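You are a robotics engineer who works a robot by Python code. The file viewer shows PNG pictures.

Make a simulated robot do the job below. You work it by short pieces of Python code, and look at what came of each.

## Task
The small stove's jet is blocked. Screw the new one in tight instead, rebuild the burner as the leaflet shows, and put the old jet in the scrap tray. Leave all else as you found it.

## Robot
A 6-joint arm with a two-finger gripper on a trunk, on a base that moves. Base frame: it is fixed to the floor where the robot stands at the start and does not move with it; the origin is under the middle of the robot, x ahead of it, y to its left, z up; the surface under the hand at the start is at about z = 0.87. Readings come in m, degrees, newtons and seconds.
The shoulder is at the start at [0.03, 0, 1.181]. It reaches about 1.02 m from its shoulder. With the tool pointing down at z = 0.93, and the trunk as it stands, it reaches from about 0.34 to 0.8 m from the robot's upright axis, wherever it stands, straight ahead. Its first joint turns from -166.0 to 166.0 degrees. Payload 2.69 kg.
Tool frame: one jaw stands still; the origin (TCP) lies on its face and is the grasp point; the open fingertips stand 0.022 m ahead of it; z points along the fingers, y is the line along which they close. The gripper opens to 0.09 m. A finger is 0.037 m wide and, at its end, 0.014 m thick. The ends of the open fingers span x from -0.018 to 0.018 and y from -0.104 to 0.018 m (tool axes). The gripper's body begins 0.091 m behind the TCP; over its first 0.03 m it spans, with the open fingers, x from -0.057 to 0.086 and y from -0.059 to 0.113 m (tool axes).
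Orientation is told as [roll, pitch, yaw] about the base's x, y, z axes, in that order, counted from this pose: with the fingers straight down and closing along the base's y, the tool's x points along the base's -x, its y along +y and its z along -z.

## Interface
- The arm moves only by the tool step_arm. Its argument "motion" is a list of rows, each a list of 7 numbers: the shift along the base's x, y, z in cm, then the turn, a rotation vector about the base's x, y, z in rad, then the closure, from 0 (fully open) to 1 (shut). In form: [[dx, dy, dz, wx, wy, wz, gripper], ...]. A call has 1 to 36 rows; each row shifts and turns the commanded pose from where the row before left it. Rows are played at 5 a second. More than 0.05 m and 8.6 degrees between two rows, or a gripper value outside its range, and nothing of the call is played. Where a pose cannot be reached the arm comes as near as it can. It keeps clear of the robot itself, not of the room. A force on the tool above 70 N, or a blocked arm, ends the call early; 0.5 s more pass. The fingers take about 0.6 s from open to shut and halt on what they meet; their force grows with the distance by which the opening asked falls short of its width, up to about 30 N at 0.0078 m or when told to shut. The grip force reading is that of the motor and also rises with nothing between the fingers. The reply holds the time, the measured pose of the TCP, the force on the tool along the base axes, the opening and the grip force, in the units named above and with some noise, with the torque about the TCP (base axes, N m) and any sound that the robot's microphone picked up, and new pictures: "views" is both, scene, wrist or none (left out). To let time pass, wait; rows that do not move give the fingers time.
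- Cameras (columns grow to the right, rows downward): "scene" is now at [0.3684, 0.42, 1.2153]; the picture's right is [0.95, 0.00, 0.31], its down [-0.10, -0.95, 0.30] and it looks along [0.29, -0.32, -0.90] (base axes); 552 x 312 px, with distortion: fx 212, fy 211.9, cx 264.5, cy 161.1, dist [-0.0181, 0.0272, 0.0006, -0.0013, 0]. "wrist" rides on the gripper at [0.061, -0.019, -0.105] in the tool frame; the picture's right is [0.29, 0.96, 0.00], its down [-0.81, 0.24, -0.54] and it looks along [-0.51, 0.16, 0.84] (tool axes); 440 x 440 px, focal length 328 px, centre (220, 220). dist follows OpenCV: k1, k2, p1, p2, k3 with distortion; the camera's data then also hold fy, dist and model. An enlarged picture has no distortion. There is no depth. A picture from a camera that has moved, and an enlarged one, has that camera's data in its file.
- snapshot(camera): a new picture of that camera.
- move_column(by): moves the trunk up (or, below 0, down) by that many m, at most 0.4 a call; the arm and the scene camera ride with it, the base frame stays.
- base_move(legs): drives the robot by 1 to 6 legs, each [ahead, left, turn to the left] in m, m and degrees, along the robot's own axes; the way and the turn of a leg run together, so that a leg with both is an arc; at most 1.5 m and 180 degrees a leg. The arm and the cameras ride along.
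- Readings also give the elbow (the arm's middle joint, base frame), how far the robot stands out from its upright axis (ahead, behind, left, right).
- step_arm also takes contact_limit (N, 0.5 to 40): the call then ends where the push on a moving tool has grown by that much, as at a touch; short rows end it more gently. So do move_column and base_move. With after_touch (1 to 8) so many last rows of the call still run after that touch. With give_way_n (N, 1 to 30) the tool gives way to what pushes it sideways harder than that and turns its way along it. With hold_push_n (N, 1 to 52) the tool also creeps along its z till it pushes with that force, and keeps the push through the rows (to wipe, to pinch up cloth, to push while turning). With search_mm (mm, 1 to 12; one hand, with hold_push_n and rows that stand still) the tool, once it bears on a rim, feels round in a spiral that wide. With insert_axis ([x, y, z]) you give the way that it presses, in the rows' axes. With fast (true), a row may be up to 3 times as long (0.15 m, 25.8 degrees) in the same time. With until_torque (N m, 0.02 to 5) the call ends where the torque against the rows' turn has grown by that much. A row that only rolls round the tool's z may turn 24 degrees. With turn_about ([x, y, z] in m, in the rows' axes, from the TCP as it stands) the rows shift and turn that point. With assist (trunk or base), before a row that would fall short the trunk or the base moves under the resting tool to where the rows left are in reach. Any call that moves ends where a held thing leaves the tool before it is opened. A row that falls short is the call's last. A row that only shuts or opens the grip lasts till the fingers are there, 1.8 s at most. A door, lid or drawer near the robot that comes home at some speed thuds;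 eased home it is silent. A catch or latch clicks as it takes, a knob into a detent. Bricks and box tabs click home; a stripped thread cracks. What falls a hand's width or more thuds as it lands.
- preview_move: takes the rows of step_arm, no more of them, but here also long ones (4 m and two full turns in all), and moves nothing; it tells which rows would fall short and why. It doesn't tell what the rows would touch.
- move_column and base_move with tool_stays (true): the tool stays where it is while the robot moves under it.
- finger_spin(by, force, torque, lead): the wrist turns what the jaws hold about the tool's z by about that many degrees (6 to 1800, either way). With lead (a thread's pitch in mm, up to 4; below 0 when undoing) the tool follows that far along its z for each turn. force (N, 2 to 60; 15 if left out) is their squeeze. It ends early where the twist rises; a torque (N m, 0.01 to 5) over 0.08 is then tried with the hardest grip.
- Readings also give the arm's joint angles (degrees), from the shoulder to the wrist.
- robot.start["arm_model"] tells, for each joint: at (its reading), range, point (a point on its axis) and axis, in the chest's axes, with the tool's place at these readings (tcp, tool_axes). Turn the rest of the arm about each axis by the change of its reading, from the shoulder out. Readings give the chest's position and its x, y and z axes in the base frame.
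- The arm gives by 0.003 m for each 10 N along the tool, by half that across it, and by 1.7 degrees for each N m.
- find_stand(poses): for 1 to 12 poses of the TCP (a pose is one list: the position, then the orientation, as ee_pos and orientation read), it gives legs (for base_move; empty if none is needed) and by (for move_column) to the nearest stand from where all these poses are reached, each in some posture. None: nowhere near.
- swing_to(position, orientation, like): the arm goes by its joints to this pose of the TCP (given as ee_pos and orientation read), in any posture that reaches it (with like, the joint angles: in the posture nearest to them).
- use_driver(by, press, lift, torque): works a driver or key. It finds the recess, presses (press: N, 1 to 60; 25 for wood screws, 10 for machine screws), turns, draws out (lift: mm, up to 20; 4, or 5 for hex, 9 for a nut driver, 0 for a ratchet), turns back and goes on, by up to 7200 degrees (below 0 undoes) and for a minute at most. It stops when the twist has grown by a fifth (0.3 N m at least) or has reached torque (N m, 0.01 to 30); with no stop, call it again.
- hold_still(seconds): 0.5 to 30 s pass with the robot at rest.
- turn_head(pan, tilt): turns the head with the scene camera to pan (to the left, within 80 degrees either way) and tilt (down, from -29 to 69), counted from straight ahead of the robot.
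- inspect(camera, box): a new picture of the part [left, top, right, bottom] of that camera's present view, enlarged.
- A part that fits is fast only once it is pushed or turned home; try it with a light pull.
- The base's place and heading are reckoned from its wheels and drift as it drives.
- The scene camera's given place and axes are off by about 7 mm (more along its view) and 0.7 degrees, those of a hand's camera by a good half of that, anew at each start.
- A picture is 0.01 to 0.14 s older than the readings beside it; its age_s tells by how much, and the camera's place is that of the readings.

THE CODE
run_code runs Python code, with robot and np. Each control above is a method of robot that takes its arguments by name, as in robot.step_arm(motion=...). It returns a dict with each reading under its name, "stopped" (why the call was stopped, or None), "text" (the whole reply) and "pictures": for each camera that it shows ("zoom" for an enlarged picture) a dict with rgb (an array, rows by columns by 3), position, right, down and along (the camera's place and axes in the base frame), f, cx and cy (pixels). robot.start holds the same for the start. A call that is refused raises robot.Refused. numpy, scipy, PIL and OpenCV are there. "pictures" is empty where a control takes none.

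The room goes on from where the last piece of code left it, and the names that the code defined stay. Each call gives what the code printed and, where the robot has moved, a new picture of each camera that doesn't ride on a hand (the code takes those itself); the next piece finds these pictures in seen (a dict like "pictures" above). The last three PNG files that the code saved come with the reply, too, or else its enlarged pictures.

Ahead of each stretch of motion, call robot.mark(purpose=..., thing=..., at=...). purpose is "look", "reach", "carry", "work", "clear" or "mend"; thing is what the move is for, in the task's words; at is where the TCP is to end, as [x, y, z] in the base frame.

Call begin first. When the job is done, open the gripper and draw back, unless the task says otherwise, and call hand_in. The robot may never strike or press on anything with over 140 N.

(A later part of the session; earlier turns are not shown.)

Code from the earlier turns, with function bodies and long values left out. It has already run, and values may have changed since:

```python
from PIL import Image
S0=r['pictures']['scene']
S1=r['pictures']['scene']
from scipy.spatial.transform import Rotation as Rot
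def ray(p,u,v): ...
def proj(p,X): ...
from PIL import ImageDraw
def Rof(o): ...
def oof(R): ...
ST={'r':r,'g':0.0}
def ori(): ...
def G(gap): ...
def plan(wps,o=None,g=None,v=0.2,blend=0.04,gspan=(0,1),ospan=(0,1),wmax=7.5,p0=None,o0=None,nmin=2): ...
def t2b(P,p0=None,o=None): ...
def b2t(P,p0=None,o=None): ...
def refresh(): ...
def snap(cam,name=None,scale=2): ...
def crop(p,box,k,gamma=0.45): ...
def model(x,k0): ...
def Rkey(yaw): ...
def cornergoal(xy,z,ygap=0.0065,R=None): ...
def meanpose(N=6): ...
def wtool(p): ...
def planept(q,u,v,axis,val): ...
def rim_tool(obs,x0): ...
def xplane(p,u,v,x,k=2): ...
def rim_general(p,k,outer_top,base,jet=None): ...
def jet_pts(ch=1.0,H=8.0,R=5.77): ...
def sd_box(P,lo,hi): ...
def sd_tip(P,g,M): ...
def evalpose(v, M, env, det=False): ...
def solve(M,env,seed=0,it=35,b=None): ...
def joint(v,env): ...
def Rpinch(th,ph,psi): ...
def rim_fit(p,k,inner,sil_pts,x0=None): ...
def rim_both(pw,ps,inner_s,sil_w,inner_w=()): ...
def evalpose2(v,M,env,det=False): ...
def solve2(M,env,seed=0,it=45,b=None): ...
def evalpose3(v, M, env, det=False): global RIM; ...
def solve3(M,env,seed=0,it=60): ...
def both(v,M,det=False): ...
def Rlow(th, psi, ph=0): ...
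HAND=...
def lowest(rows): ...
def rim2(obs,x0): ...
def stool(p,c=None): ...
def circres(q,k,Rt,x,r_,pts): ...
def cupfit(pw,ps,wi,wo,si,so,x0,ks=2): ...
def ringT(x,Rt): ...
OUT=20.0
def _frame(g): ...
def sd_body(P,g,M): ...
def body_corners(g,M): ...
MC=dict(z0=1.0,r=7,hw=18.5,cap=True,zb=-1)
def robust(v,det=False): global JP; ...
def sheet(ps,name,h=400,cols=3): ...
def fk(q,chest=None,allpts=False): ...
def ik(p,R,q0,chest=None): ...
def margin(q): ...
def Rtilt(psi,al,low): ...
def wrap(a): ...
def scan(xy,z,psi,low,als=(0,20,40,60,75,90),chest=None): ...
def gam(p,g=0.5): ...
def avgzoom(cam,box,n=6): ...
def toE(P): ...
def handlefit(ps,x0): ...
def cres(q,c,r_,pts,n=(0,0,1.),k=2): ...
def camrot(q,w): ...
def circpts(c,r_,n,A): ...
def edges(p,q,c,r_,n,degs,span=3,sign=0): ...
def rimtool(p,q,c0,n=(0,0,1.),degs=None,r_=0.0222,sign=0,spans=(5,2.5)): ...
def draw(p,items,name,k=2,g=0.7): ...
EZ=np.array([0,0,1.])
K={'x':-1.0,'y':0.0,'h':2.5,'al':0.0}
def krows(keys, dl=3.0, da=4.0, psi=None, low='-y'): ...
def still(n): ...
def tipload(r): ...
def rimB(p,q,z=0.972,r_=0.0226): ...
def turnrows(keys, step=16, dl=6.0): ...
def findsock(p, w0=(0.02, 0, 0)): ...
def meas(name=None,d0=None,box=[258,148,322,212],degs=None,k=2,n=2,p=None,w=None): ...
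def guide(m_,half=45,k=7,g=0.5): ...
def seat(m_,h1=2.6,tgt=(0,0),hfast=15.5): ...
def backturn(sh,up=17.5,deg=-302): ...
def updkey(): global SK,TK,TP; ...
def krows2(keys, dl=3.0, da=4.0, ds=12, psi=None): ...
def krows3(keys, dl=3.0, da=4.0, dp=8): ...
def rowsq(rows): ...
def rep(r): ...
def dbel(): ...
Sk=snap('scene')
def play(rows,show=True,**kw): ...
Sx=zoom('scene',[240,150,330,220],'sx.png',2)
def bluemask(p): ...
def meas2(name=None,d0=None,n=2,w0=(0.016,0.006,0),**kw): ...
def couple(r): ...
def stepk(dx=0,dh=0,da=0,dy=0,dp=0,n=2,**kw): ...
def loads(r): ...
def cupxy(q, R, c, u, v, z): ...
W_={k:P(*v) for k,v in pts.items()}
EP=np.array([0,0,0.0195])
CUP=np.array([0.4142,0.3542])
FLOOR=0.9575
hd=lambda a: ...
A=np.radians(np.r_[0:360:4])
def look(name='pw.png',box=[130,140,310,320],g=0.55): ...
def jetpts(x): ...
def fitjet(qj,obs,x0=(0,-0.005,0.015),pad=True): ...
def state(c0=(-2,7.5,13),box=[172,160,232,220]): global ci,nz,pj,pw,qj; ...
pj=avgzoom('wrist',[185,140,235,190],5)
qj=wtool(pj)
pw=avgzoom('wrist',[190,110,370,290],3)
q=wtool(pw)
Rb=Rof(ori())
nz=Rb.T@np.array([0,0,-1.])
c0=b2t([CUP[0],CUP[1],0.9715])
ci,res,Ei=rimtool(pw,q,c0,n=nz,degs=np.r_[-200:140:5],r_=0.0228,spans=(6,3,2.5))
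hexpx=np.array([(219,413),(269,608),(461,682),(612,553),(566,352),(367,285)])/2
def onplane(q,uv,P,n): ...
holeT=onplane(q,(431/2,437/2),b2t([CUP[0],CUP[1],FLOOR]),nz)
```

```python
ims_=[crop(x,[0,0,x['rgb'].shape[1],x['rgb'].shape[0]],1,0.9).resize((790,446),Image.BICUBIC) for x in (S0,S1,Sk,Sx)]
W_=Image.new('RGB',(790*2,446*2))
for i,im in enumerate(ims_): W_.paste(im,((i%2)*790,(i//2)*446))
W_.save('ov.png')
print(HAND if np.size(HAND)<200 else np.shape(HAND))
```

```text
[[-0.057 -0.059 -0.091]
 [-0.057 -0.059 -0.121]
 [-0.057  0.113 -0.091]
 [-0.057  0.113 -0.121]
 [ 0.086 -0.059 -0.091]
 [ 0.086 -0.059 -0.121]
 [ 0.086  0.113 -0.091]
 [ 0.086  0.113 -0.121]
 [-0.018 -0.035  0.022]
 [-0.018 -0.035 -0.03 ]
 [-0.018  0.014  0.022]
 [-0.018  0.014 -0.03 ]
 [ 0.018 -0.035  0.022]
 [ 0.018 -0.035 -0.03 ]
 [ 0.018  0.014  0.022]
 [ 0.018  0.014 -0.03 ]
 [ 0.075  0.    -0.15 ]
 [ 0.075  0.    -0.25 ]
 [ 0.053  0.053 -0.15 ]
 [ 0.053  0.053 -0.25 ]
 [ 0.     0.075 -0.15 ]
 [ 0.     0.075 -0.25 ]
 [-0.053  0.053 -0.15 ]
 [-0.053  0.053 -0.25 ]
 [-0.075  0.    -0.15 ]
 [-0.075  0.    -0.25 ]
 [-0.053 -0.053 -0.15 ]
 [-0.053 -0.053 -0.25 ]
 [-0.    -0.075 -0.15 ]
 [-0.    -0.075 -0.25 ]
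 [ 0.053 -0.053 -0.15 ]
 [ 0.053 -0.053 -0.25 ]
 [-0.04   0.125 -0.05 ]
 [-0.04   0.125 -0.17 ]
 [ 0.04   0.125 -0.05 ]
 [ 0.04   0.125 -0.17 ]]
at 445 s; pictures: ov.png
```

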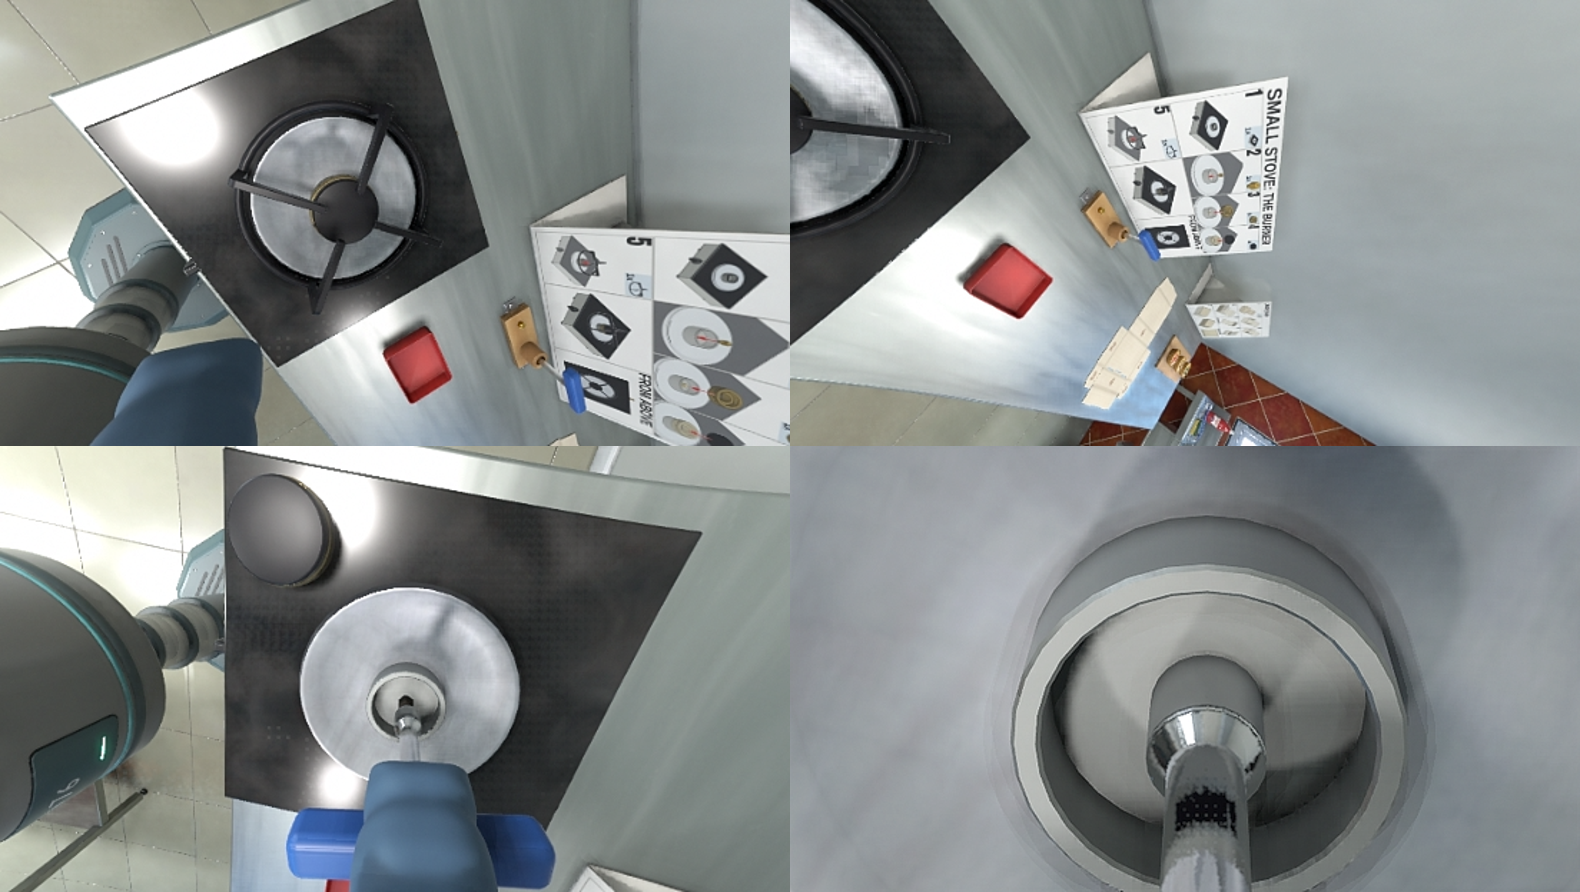

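```python
TRAYZ=0.954
JO=np.array([0.4392,0.3815,TRAYZ])
def tpinch(J,psi,al,uE,hE,xo):
    # J: jet's foot; pad edge at uE along the pad's facing, hE above ground; jet at tool x = xo
    R=Rtilt(psi,al,'-y'); u=-hd(psi)
    E=np.array(J)+u*uE/1000+EZ*hE/1000-R[:,0]*xo/1000
    return E-R@EP,R
al=34; a_=np.radians(al); n2=np.array([np.cos(a_),-np.sin(a_)]); up2=np.array([np.sin(a_),np.cos(a_)])
for hE,c,g in [(1,0,7.5),(2,1.5,12),(2.5,1.5,12.5),(3,1.5,12)]:
    uE=(n2@[-3,11.8]-c+hE*np.sin(a_))/np.cos(a_); print(hE,c,g,'uE',round(uE,1),'capsule',(np.array([uE,hE])+(g+7)*n2+18.5*up2).round(1))
pH,RH=tpinch(JO,145.5,al,-11.3,22,8.5); print(pH,oof(RH))
rows=plan([ST['cmd']+[0.004,0.004,0.016],pH+[0,0,0.008],pH],oof(RH),G(0.0125),v=0.1,p0=ST['cmd'],o0=oof(ST['cmdR']),gspan=(0,0.5),ospan=(0.05,0.92),wmax=7.5)
print(len(rows)); Q=rowsq(rows); print(Q.round(0)[::2])
p=ST['cmd'].copy(); R=ST['cmdR'].copy()
for w_ in rows:
    p=p+np.array(w_[:3])/100; R=Rot.from_rotvec(w_[3:6]).as_matrix()@R; g=(1-w_[6])*90
    print(((p+np.array([[17.5,0,19.5],[-17.5,0,19.5],[17.5,13,19.5],[-17.5,13,19.5]])/1000@R.T)[:,2].min()-TRAYZ).round(4),((p+np.array([[11.5,-g-7,1],[-11.5,-g-7,1]])/1000@R.T)[:,2].min()-0.007-TRAYZ).round(4),end=' | ')
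```

```text
1 0 7.5 uE -10.3 capsule [12.1  8.2]
2 1.5 12 uE -11.4 capsule [14.7  6.7]
2.5 1.5 12.5 uE -11.1 capsule [15.4  6.9]
3 1.5 12 uE -10.7 capsule [15.4  7.7]
[0.4437 0.3887 0.9922] [34.   0.  55.5]
18
[[ -42.   31.    0.  113.    7.   25. -109.]
 [ -42.   31.    0.  111.    7.   29. -104.]
 [ -41.   33.    0.  106.   10.   38.  -93.]
 [ -39.   35.    0.  101.   13.   46.  -84.]
 [ -37.   38.    0.   96.   18.   53.  -74.]
 [ -35.   41.    0.   93.   22.   58.  -65.]
 [ -33.   44.    0.   91.   27.   62.  -55.]
 [ -31.   46.    0.   90.   33.   64.  -47.]
 [ -31.   46.    0.   90.   34.   64.  -45.]]
0.0232 0.0463 | 0.0245 0.0472 | 0.0262 0.0466 | 0.0286 0.046 | 0.0312 0.0456 | 0.0334 0.0453 | 0.0342 0.0444 | 0.0338 0.0426 | 0.0327 0.0405 | 0.0315 0.0377 | 0.0303 0.0349 | 0.0293 0.0322 | 0.0282 0.0294 | 0.027 0.0265 | 0.0257 0.0236 | 0.024 0.0214 | 0.0226 0.0201 | 0.022 0.0194 |
at 445 s; pictures: none, as the robot has not moved
```

```python
robot.mark(purpose='reach',thing='old jet on the drip tray',at=list((pH-[0,0,0.0195]).round(4)))
r=play(rows+[[0,0,0,0,0,0,rows[-1][6]]],contact_limit=None) if False else play(rows+[[0,0,0,0,0,0,rows[-1][6]]])
print(ST['cmd'],refresh())
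w=snap('wrist','w.png',2)
Jt=b2t(JO+[0,0,0.0075]); print(Jt*1000, proj(wtool(w),Jt))
u,v=proj(wtool(w),Jt)[0]
pj=avgzoom('wrist',[int(u)-35,int(v)-35,int(u)+35,int(v)+35],4); crop(pj,[0,0,440,440],2,0.6).save('pj.png'); qj=wtool(pj)
```

```text
t: 449.1 | ee_pos: [0.4446, 0.3878, 0.9915] | orientation: [33.9, 0.1, 55.7] | wrist_force: [0.0, -0.8, 0.8] | wrist_torque: [0.0, -0.02, 0.0] | finger_gap: 0.0121 | finger_force: 0.0 | joint angles: [-30.9, 45.8, 0.0, 90.4, 34.2, 63.9, -45.8]
   > joints allow a turn about the tool's z of: [210.0, -120.0]
[0.4437 0.3887 0.9922] (array([0.4422, 0.3877, 0.9918]), array([33.7151,  0.1413, 55.7859]))
[  6.7917 -17.6411  24.6223] [[182.8309 167.7625]]
at 449 s; pictures: scene, w.png, pj.png
```

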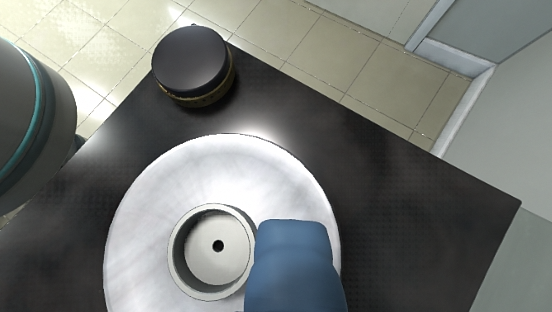

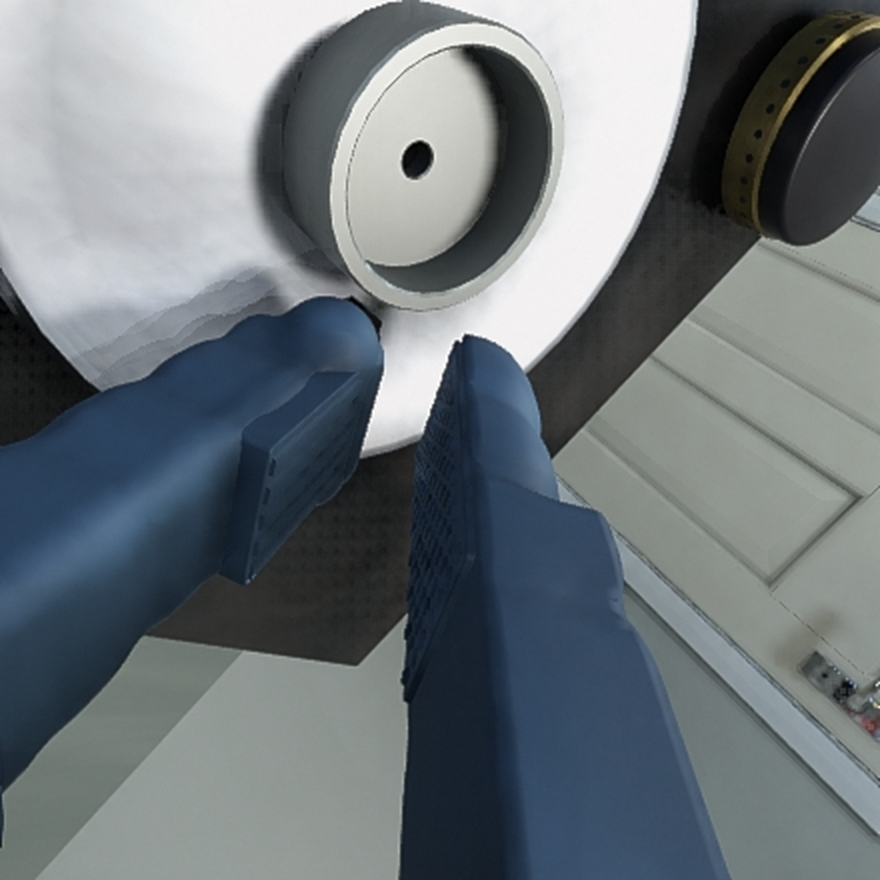

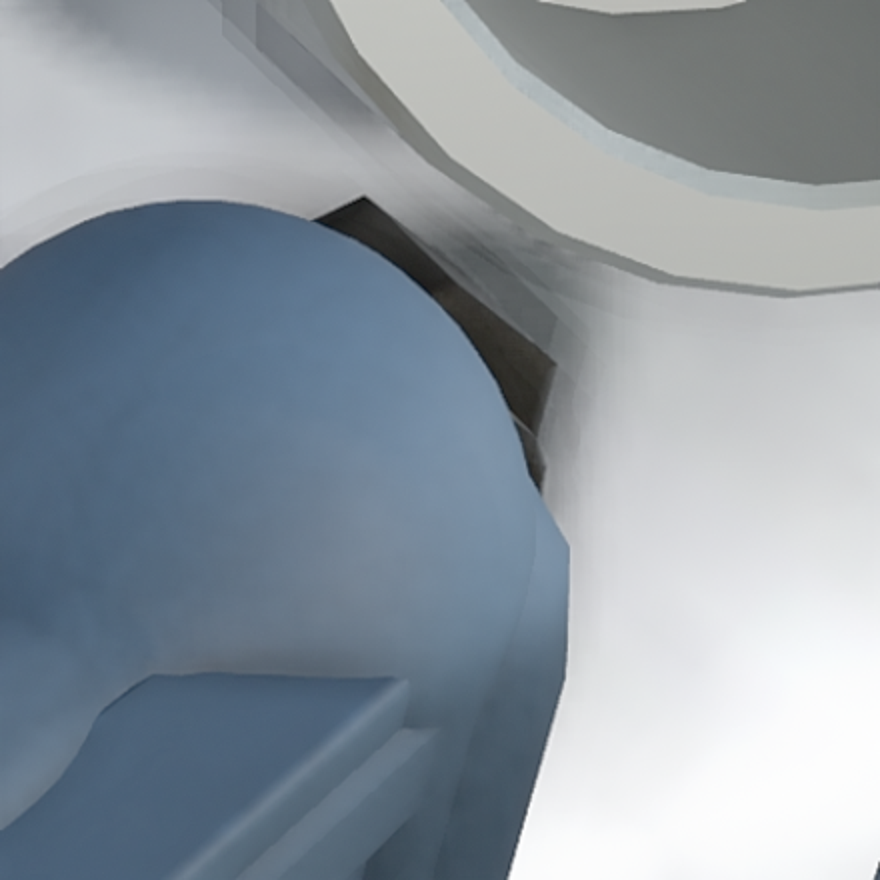

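```python
pw=avgzoom('wrist',[125,0,295,170],3); q=wtool(pw); Rb=Rof(ST['r']['orientation']); Rb=Rof([33.85,0.1,55.7]); nz=Rb.T@np.array([0,0,-1.])
c0=b2t([CUP[0],CUP[1],0.9715]); print(c0*1000)
ci,res,Ei=rimtool(pw,q,c0,n=nz,degs=np.r_[0:360:5],r_=0.0228,spans=(12,6,3,2.5)); print(ci*1000,res)
co,res,Eo=rimtool(pw,q,c0,n=nz,degs=np.r_[0:360:5],r_=0.0262,spans=(12,6,3,2.5)); print(co*1000,res)
draw(pw,[(proj(q,circpts(ci,0.0228,nz,A)),'red'),(proj(q,circpts(co,0.0262,nz,A)),'yellow'),(proj(q,circpts(ci+nz*0.0175,0.0262,nz,A)),'cyan'),(proj(q,circpts(ci+nz*0.014,0.00385,nz,A)),'lime')],'o.png',2,0.6)
def jetwire(foot,ang0,up=True):
    a=np.radians(ang0+np.r_[0:361:60]); hx=np.c_[np.cos(a),np.sin(a),0*a]*0.005774
    L=[]
    for i in range(6):
        for t in np.linspace(0,1,8):
            e=hx[i]*(1-t)+hx[i+1]*t; L+=[e+[0,0,0.0075],e+[0,0,0.0007],hx[i]+[0,0,0.0007+0.0068*t]]
    a=np.radians(np.r_[0:360:15]); L+=list(np.c_[np.cos(a)*.003,np.sin(a)*.003,0*a+0.0118])
    return np.array(L)+foot
Jrel=np.array([0.02536,0.02804,-0.0175])
Wt=jetwire(Jrel,55.5)@Rb+ci
draw(pj,[(proj(qj,Wt),'red')],'o2.png',2,0.6)
Jt=Jrel@Rb+ci; e=(EP-Jt)@Rb.T*1000; print('jet x in tool',Jt[0]*1000,'uE',e@-hd(145.5),'hE',e[2])
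```

```text
[43.4489 -7.7129 19.3341]
[43.6842 -8.5288 21.2948] 0.11448896368337555
[43.1631 -8.2893 21.7762] 0.05595343075034086
jet x in tool 6.198916287952903 uE -11.2536980597961 hE 23.665014959023694
at 449 s; pictures: o.png, o2.png
```

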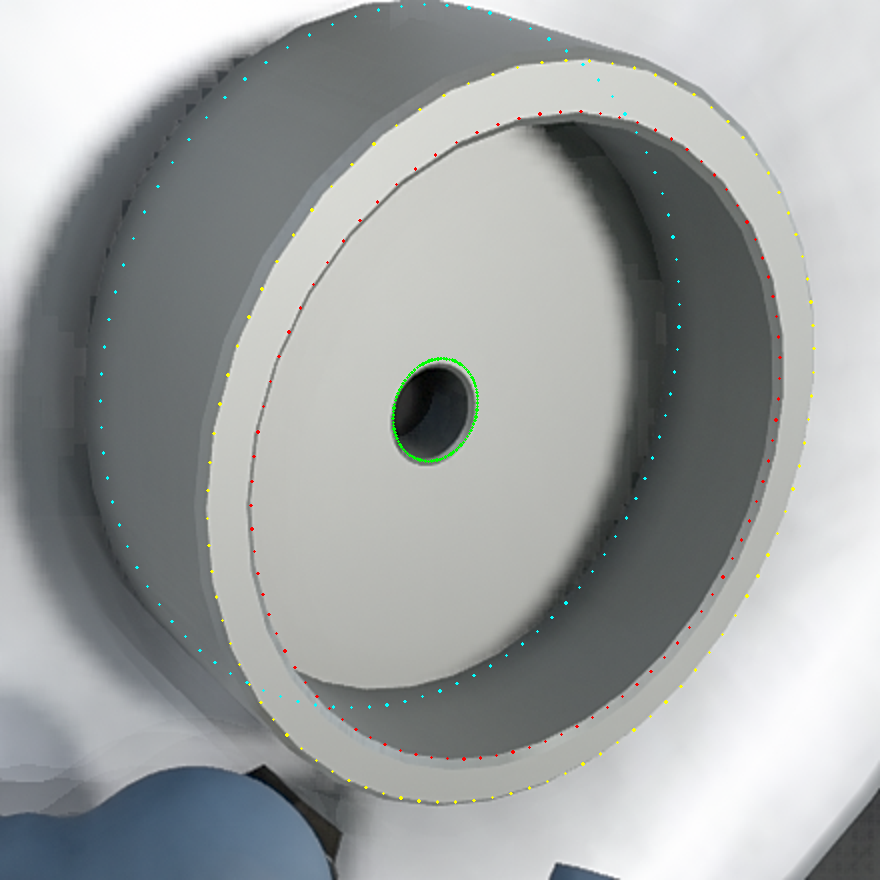

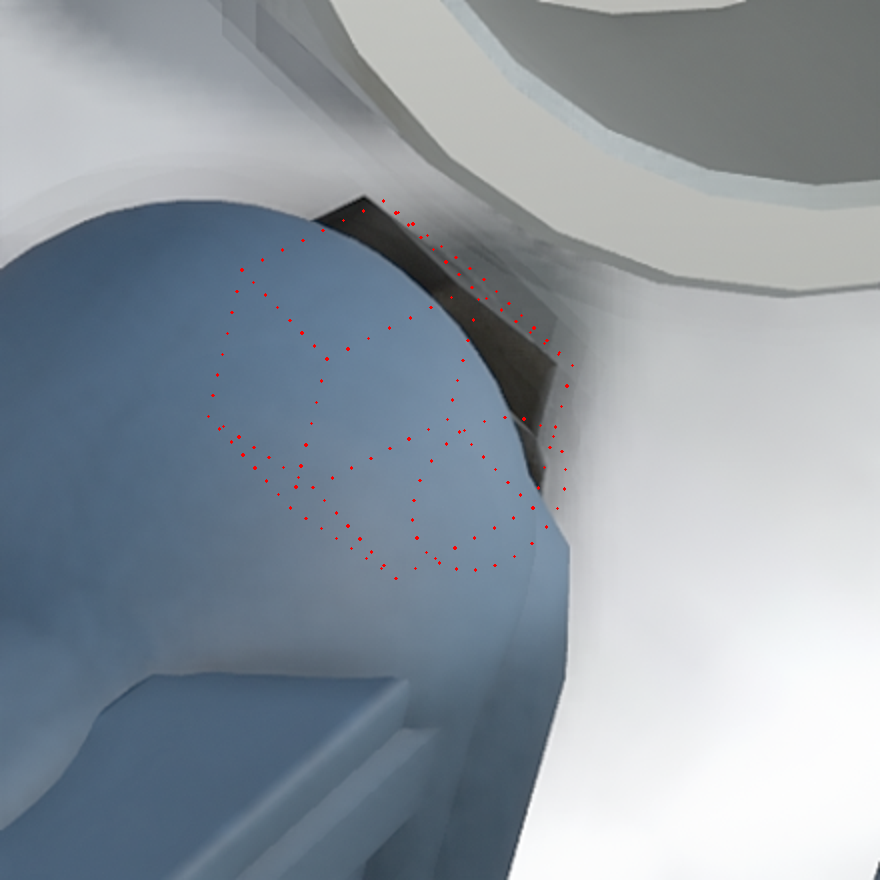

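```python
sh=hd(55.5)*0.0036-hd(145.5)*0.0004
g=ST['g']
rows=[[*(sh*100*0.6+[0,0,-0.05]),0,0,0,g],[*(sh*100*0.4+[0,0,-0.25]),0,0,0,g]]+[[0,0,-0.4,0,0,0,g]]*3+[[0,0,-0.2,0,0,0,g]]*5
r=play(rows,contact_limit=2.5)
print(ST['cmd'],refresh())
pj=avgzoom('wrist',[160,130,260,230],4); crop(pj,[0,0,440,440],2,0.6).save('pj.png'); qj=wtool(pj)
```

```text
t: 450.9 | ee_pos: [0.4461, 0.3895, 0.9781] | orientation: [33.8, 0.1, 55.8] | wrist_force: [-1.5, -0.6, 1.6] | wrist_torque: [0.0, 0.01, 0.0] | finger_gap: 0.0117 | finger_force: 0.0 | joint angles: [-31.0, 47.4, 0.0, 89.6, 34.5, 63.2, -46.2] | stopped: stopped in row 6: the force on the tool changed by as much as was asked; the commanded pose now lies on the row's line, as far along as the tool got
   > joints allow a turn about the tool's z of: [210.0, -120.0]
   > stopped in row 6: the force on the tool changed by as much as was asked; the commanded pose now lies on the row's line, as far along as the tool got
[0.4461 0.3895 0.9781] (array([0.4444, 0.3899, 0.9785]), array([33.7976,  0.0636, 55.8226]))
at 451 s; pictures: scene, pj.png
```

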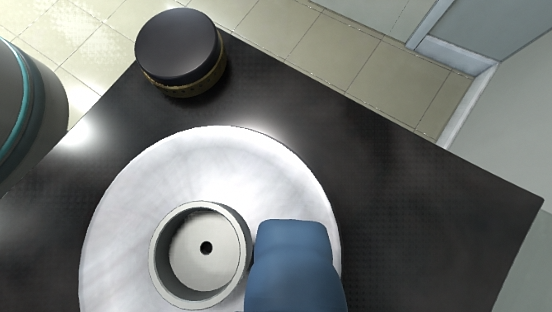

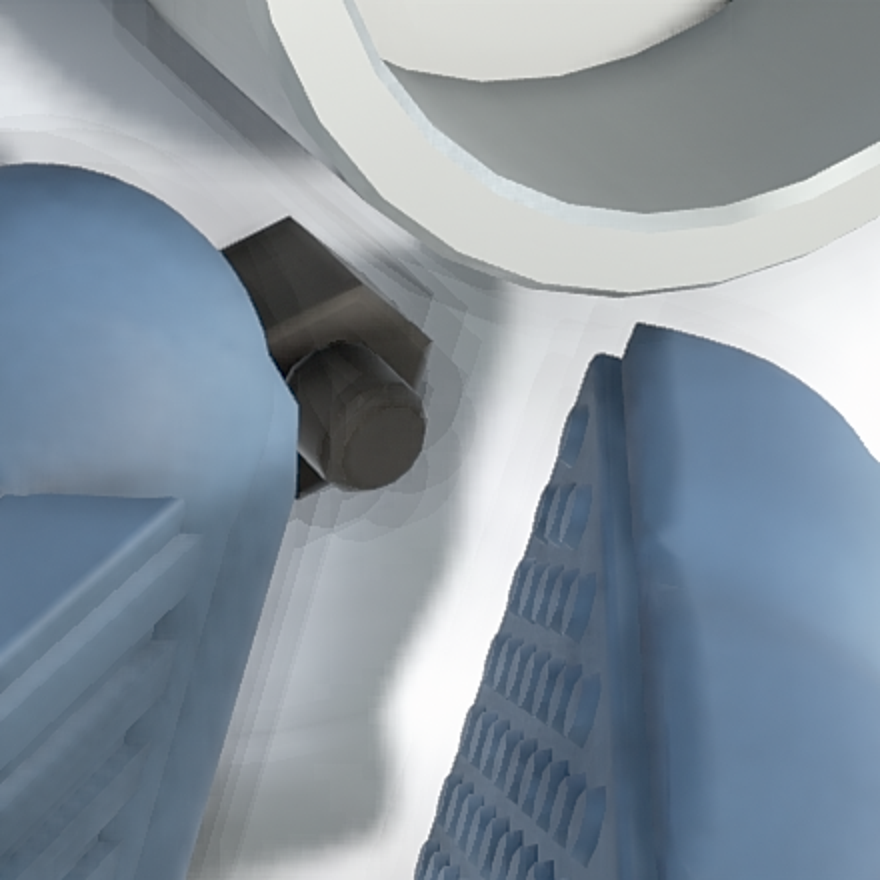

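```python
pw=avgzoom('wrist',[125,0,305,180],3); q=wtool(pw); Rb=Rof([33.8,0.1,55.8]); nz=Rb.T@np.array([0,0,-1.])
c0=b2t([CUP[0],CUP[1],0.9715]); print(c0*1000)
ci,res,Ei=rimtool(pw,q,c0,n=nz,degs=np.r_[0:360:5],r_=0.0228,spans=(12,6,3,2.5)); print(ci*1000,res)
co,res,Eo=rimtool(pw,q,c0,n=nz,degs=np.r_[0:360:5],r_=0.0262,spans=(12,6,3,2.5)); print(co*1000,res)
cm=(ci+co)/2
Wt=jetwire(Jrel,55.5)@Rb+cm
Jt=Jrel@Rb+cm; e=(EP-Jt)@Rb.T*1000; print('jet x in tool',Jt*1000,'uE',e@-hd(145.5),'hE',e[2])
sp=np.random.default_rng(0).normal(size=(3000,3)); sp/=np.linalg.norm(sp,axis=1)[:,None]
def sil(q,c,r_):
    v=c-q['position']; v/=np.linalg.norm(v); return proj(q,circpts(c,r_,v,A))
g=0.0117
draw(pj,[(proj(qj,Wt),'red'),(sil(qj,np.array([0.0115,-g-0.007,0.001]),0.007),'yellow'),(sil(qj,np.array([-0.0115,-g-0.007,0.001]),0.007),'yellow')],'o2.png',2,0.6)
w=snap('wrist'); qw=wtool(w)
draw(w,[(sil(qw,np.array([0.0115,-g-0.007,0.001]),0.007),'yellow'),(sil(qw,np.array([-0.0115,-g-0.007,0.001]),0.007),'yellow'),(proj(qw,circpts(cm+nz*0.0115,0.075,nz,A)),'red'),(proj(qw,circpts(cm+nz*0.0175,0.06,nz,A)),'cyan')],'o.png',2,0.8)
print(MC)
```

```text
[46.492   0.1854  8.6644]
[46.5297 -0.7599 11.5983] 0.06908185619667641
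[46.3655 -0.3247 11.1504] 0.045303701896311915
jet x in tool [  8.9713 -14.5738  22.9618] uE -10.23175177007453 hE 10.968349045858016
{'z0': 1.0, 'r': 7, 'hw': 18.5, 'cap': True, 'zb': -1}
at 451 s; pictures: o2.png, o.png
```

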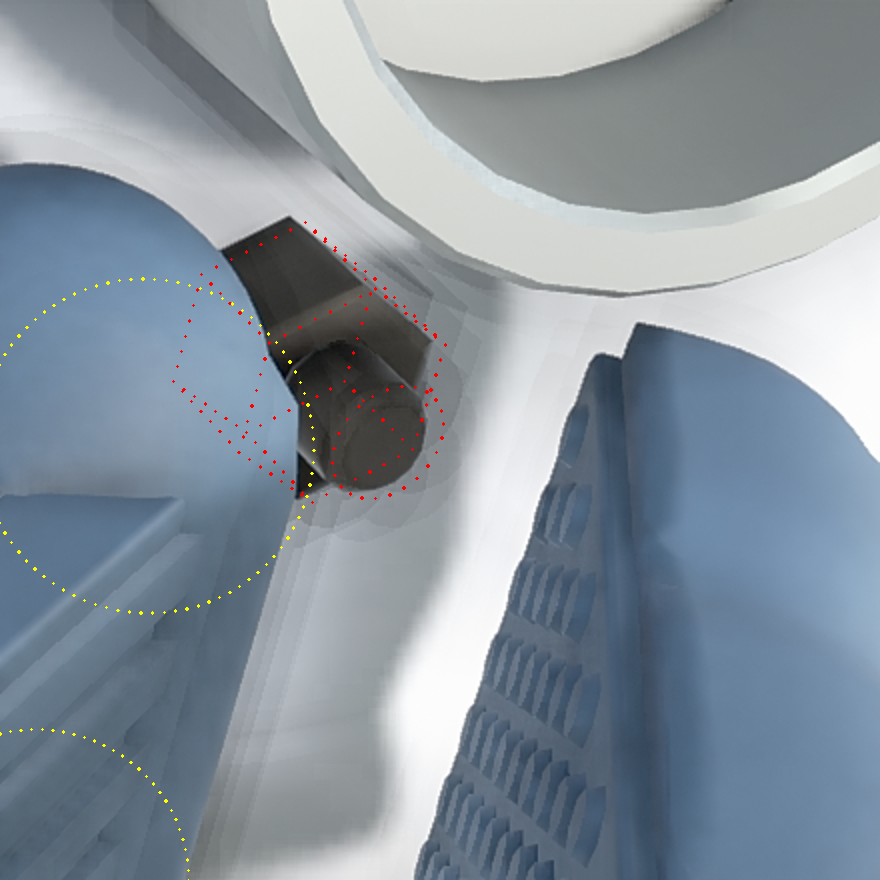

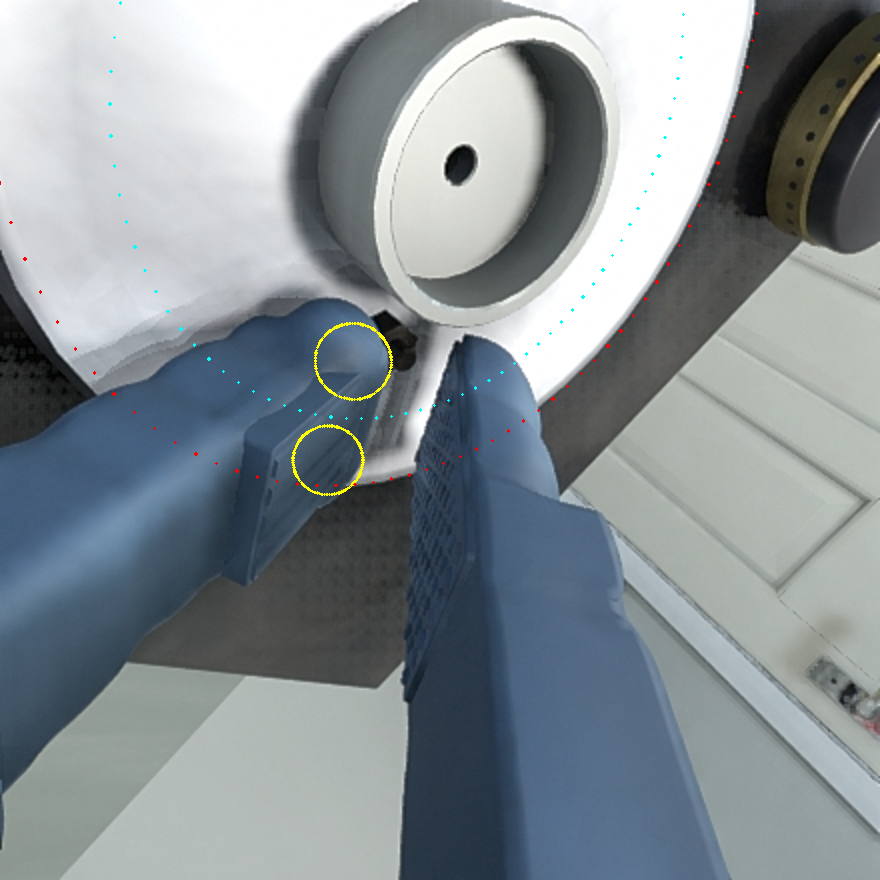

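```python
print(OUT)
BC=body_corners(11.7,MC); print(BC.round(1))
rel=(BC/1000-cm)@Rb.T*1000; print(np.c_[np.hypot(rel[:,0],rel[:,1]),rel[:,2]+17.5].round(1))
L=[]
for i in range(8):
    for j in range(8):
        if i<j and bin(i^j).count('1')==1: L+=[BC[i]*(1-t)+BC[j]*t for t in np.linspace(0,1,15)]
draw(w,[(proj(qw,np.array(L)/1000),'yellow')],'o.png',2,0.8)
s=snap('scene'); 
```

```text
20.0
[[-17.5 -31.7  -0.1]
 [-17.5 -49.7 -67.7]
 [-17.5 -19.1  -3.4]
 [-17.5 -37.1 -71.1]
 [ 17.5 -31.7  -0.1]
 [ 17.5 -49.7 -67.7]
 [ 17.5 -19.1  -3.4]
 [ 17.5 -37.1 -71.1]]
[[ 71.6   9.6]
 [106.3  55.8]
 [ 68.2  19.3]
 [ 99.6  65.6]
 [ 43.3   9.6]
 [ 89.6  55.9]
 [ 37.4  19.4]
 [ 81.6  65.6]]
at 451 s; pictures: o.png
```

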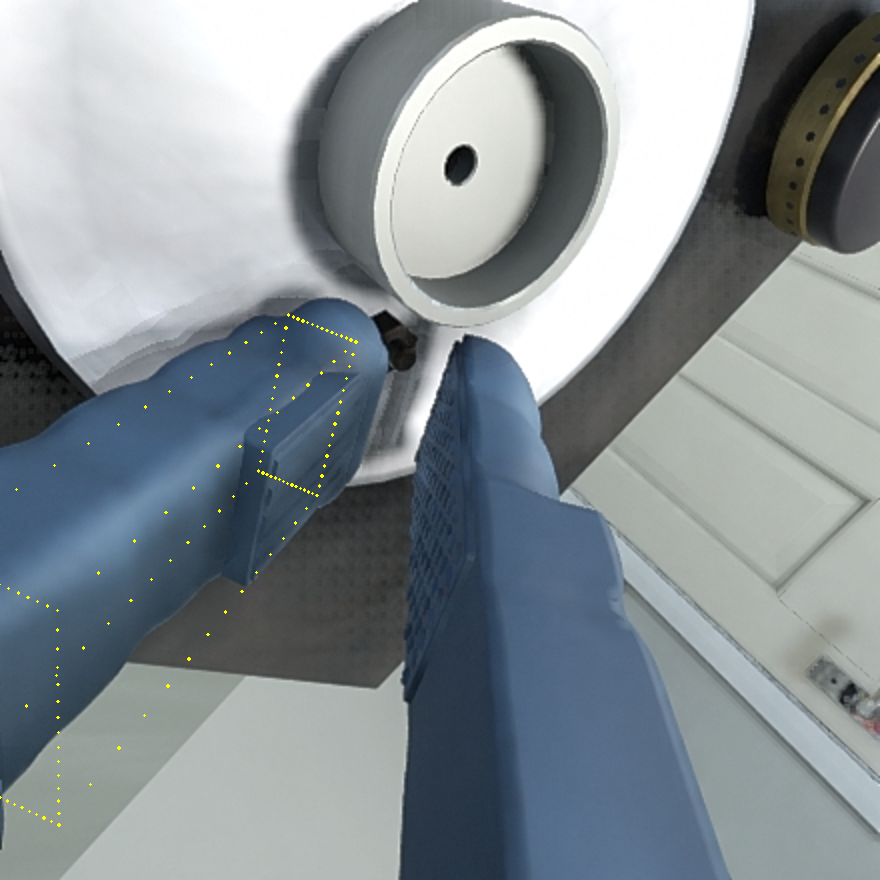

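```python
names=['W0','W1','W2','W3','W4','W5','W6','W7','W8','W9','W10','W12','W13','W14','W31','W35','W37','W50','W51','W52','W53','W54','W55','w']
th=[]
for n_ in names:
    p=globals()[n_]; im=crop(p,[0,80,300,380],1,0.6).resize((260,260)); ImageDraw.Draw(im).text((4,4),n_,fill='red'); th.append(im)
W_=Image.new('RGB',(260*6,260*4))
for i,im in enumerate(th): W_.paste(im,((i%6)*260,(i//6)*260))
W_.save('ov.png')
pf=avgzoom('wrist',[80,130,240,290],4); crop(pf,[0,0,440,440],2,0.7).save('pf.png')
print(robot.start.get('finger_gap'))
```

```text
0.0897
at 451 s; pictures: ov.png, pf.png
```

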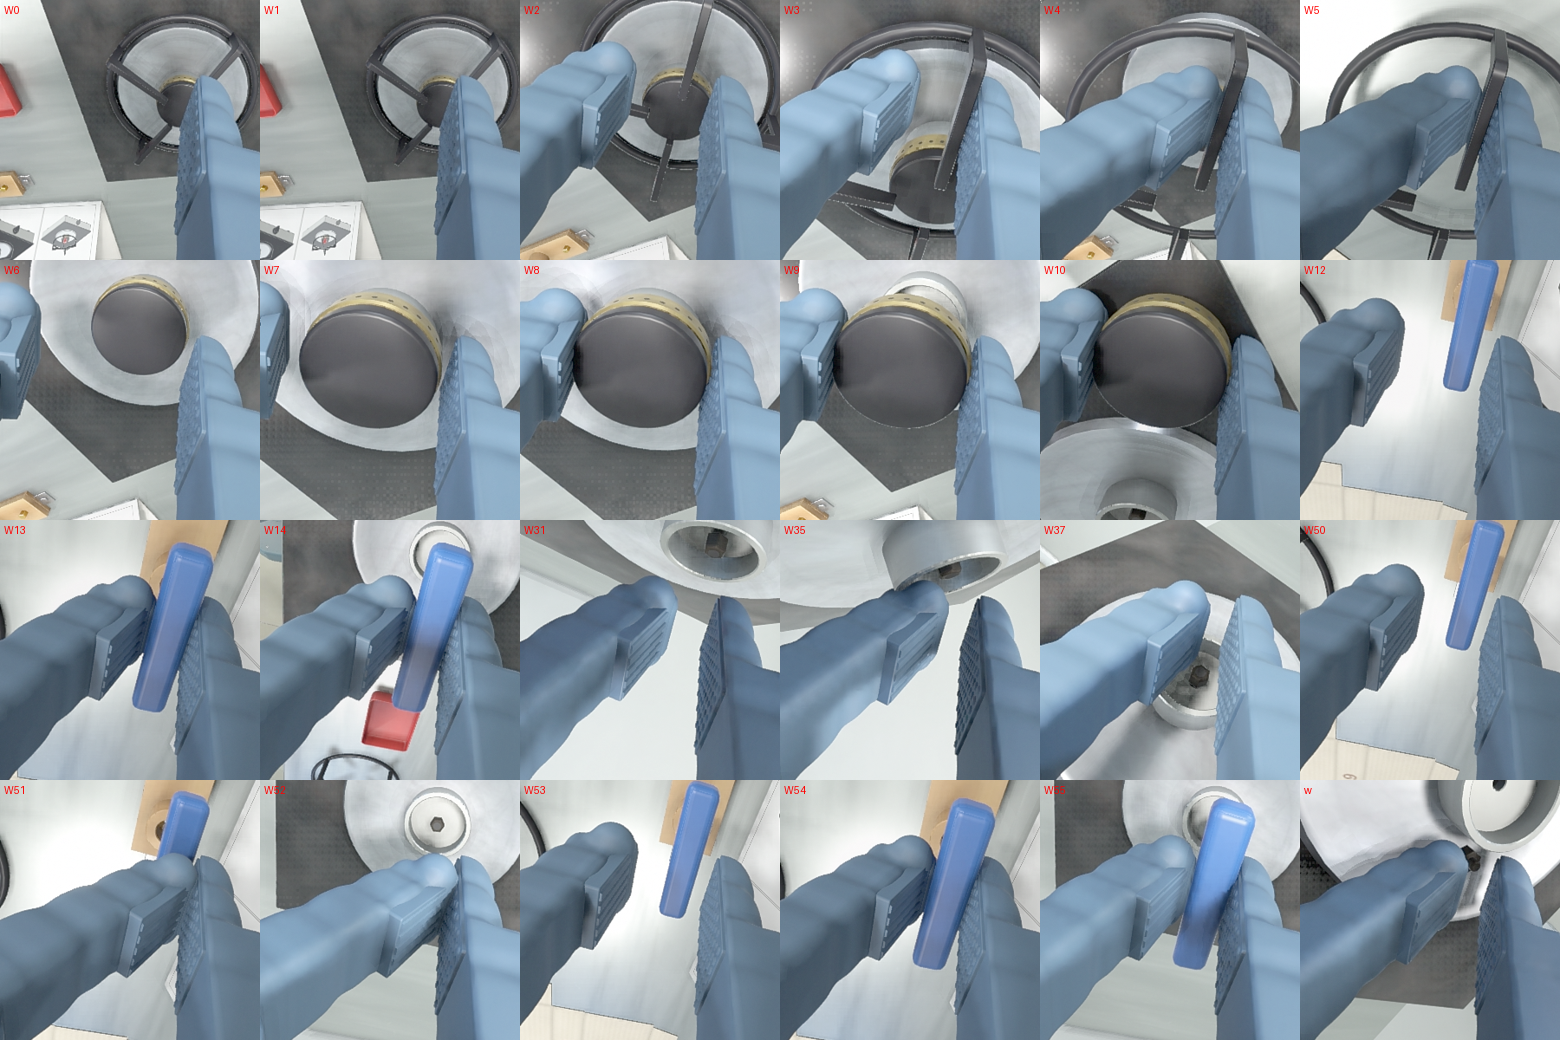

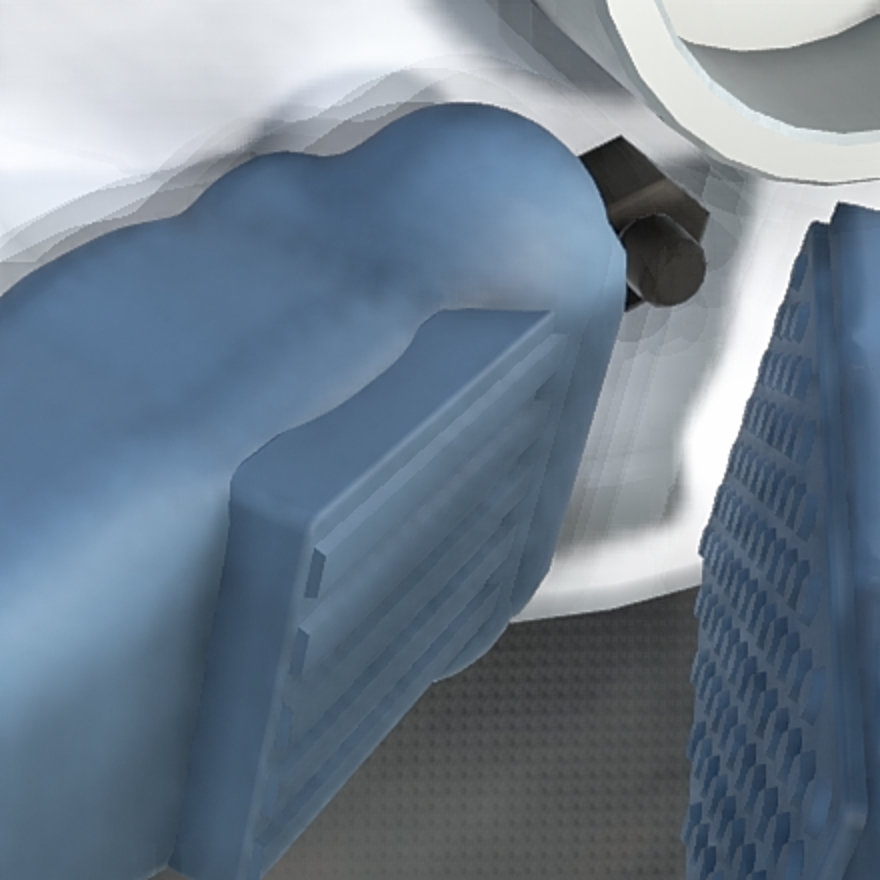

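```python
th=[]
for n_ in ['W31','W35','W37','S31','S37','ZW31']:
    p=globals()[n_]; h_,w_=p['rgb'].shape[:2]; im=crop(p,[0,0,w_,h_],1,1.6).resize((520,int(520*h_/w_)),Image.BICUBIC); ImageDraw.Draw(im).text((4,4),n_,fill='red'); th.append(im)
W_=Image.new('RGB',(520*3,520*2))
for i,im in enumerate(th): W_.paste(im,((i%3)*520,(i//3)*520))
W_.save('ov.png')
ps=avgzoom('scene',[70,110,360,312],3); crop(ps,[0,0,ps['rgb'].shape[1],ps['rgb'].shape[0]],2,2.5).save('ps.png')
pf=avgzoom('wrist',[0,110,230,340],3); crop(pf,[0,0,440,440],2,2.0).save('pf.png')
```

```text
at 451 s; pictures: ov.png, ps.png, pf.png
```

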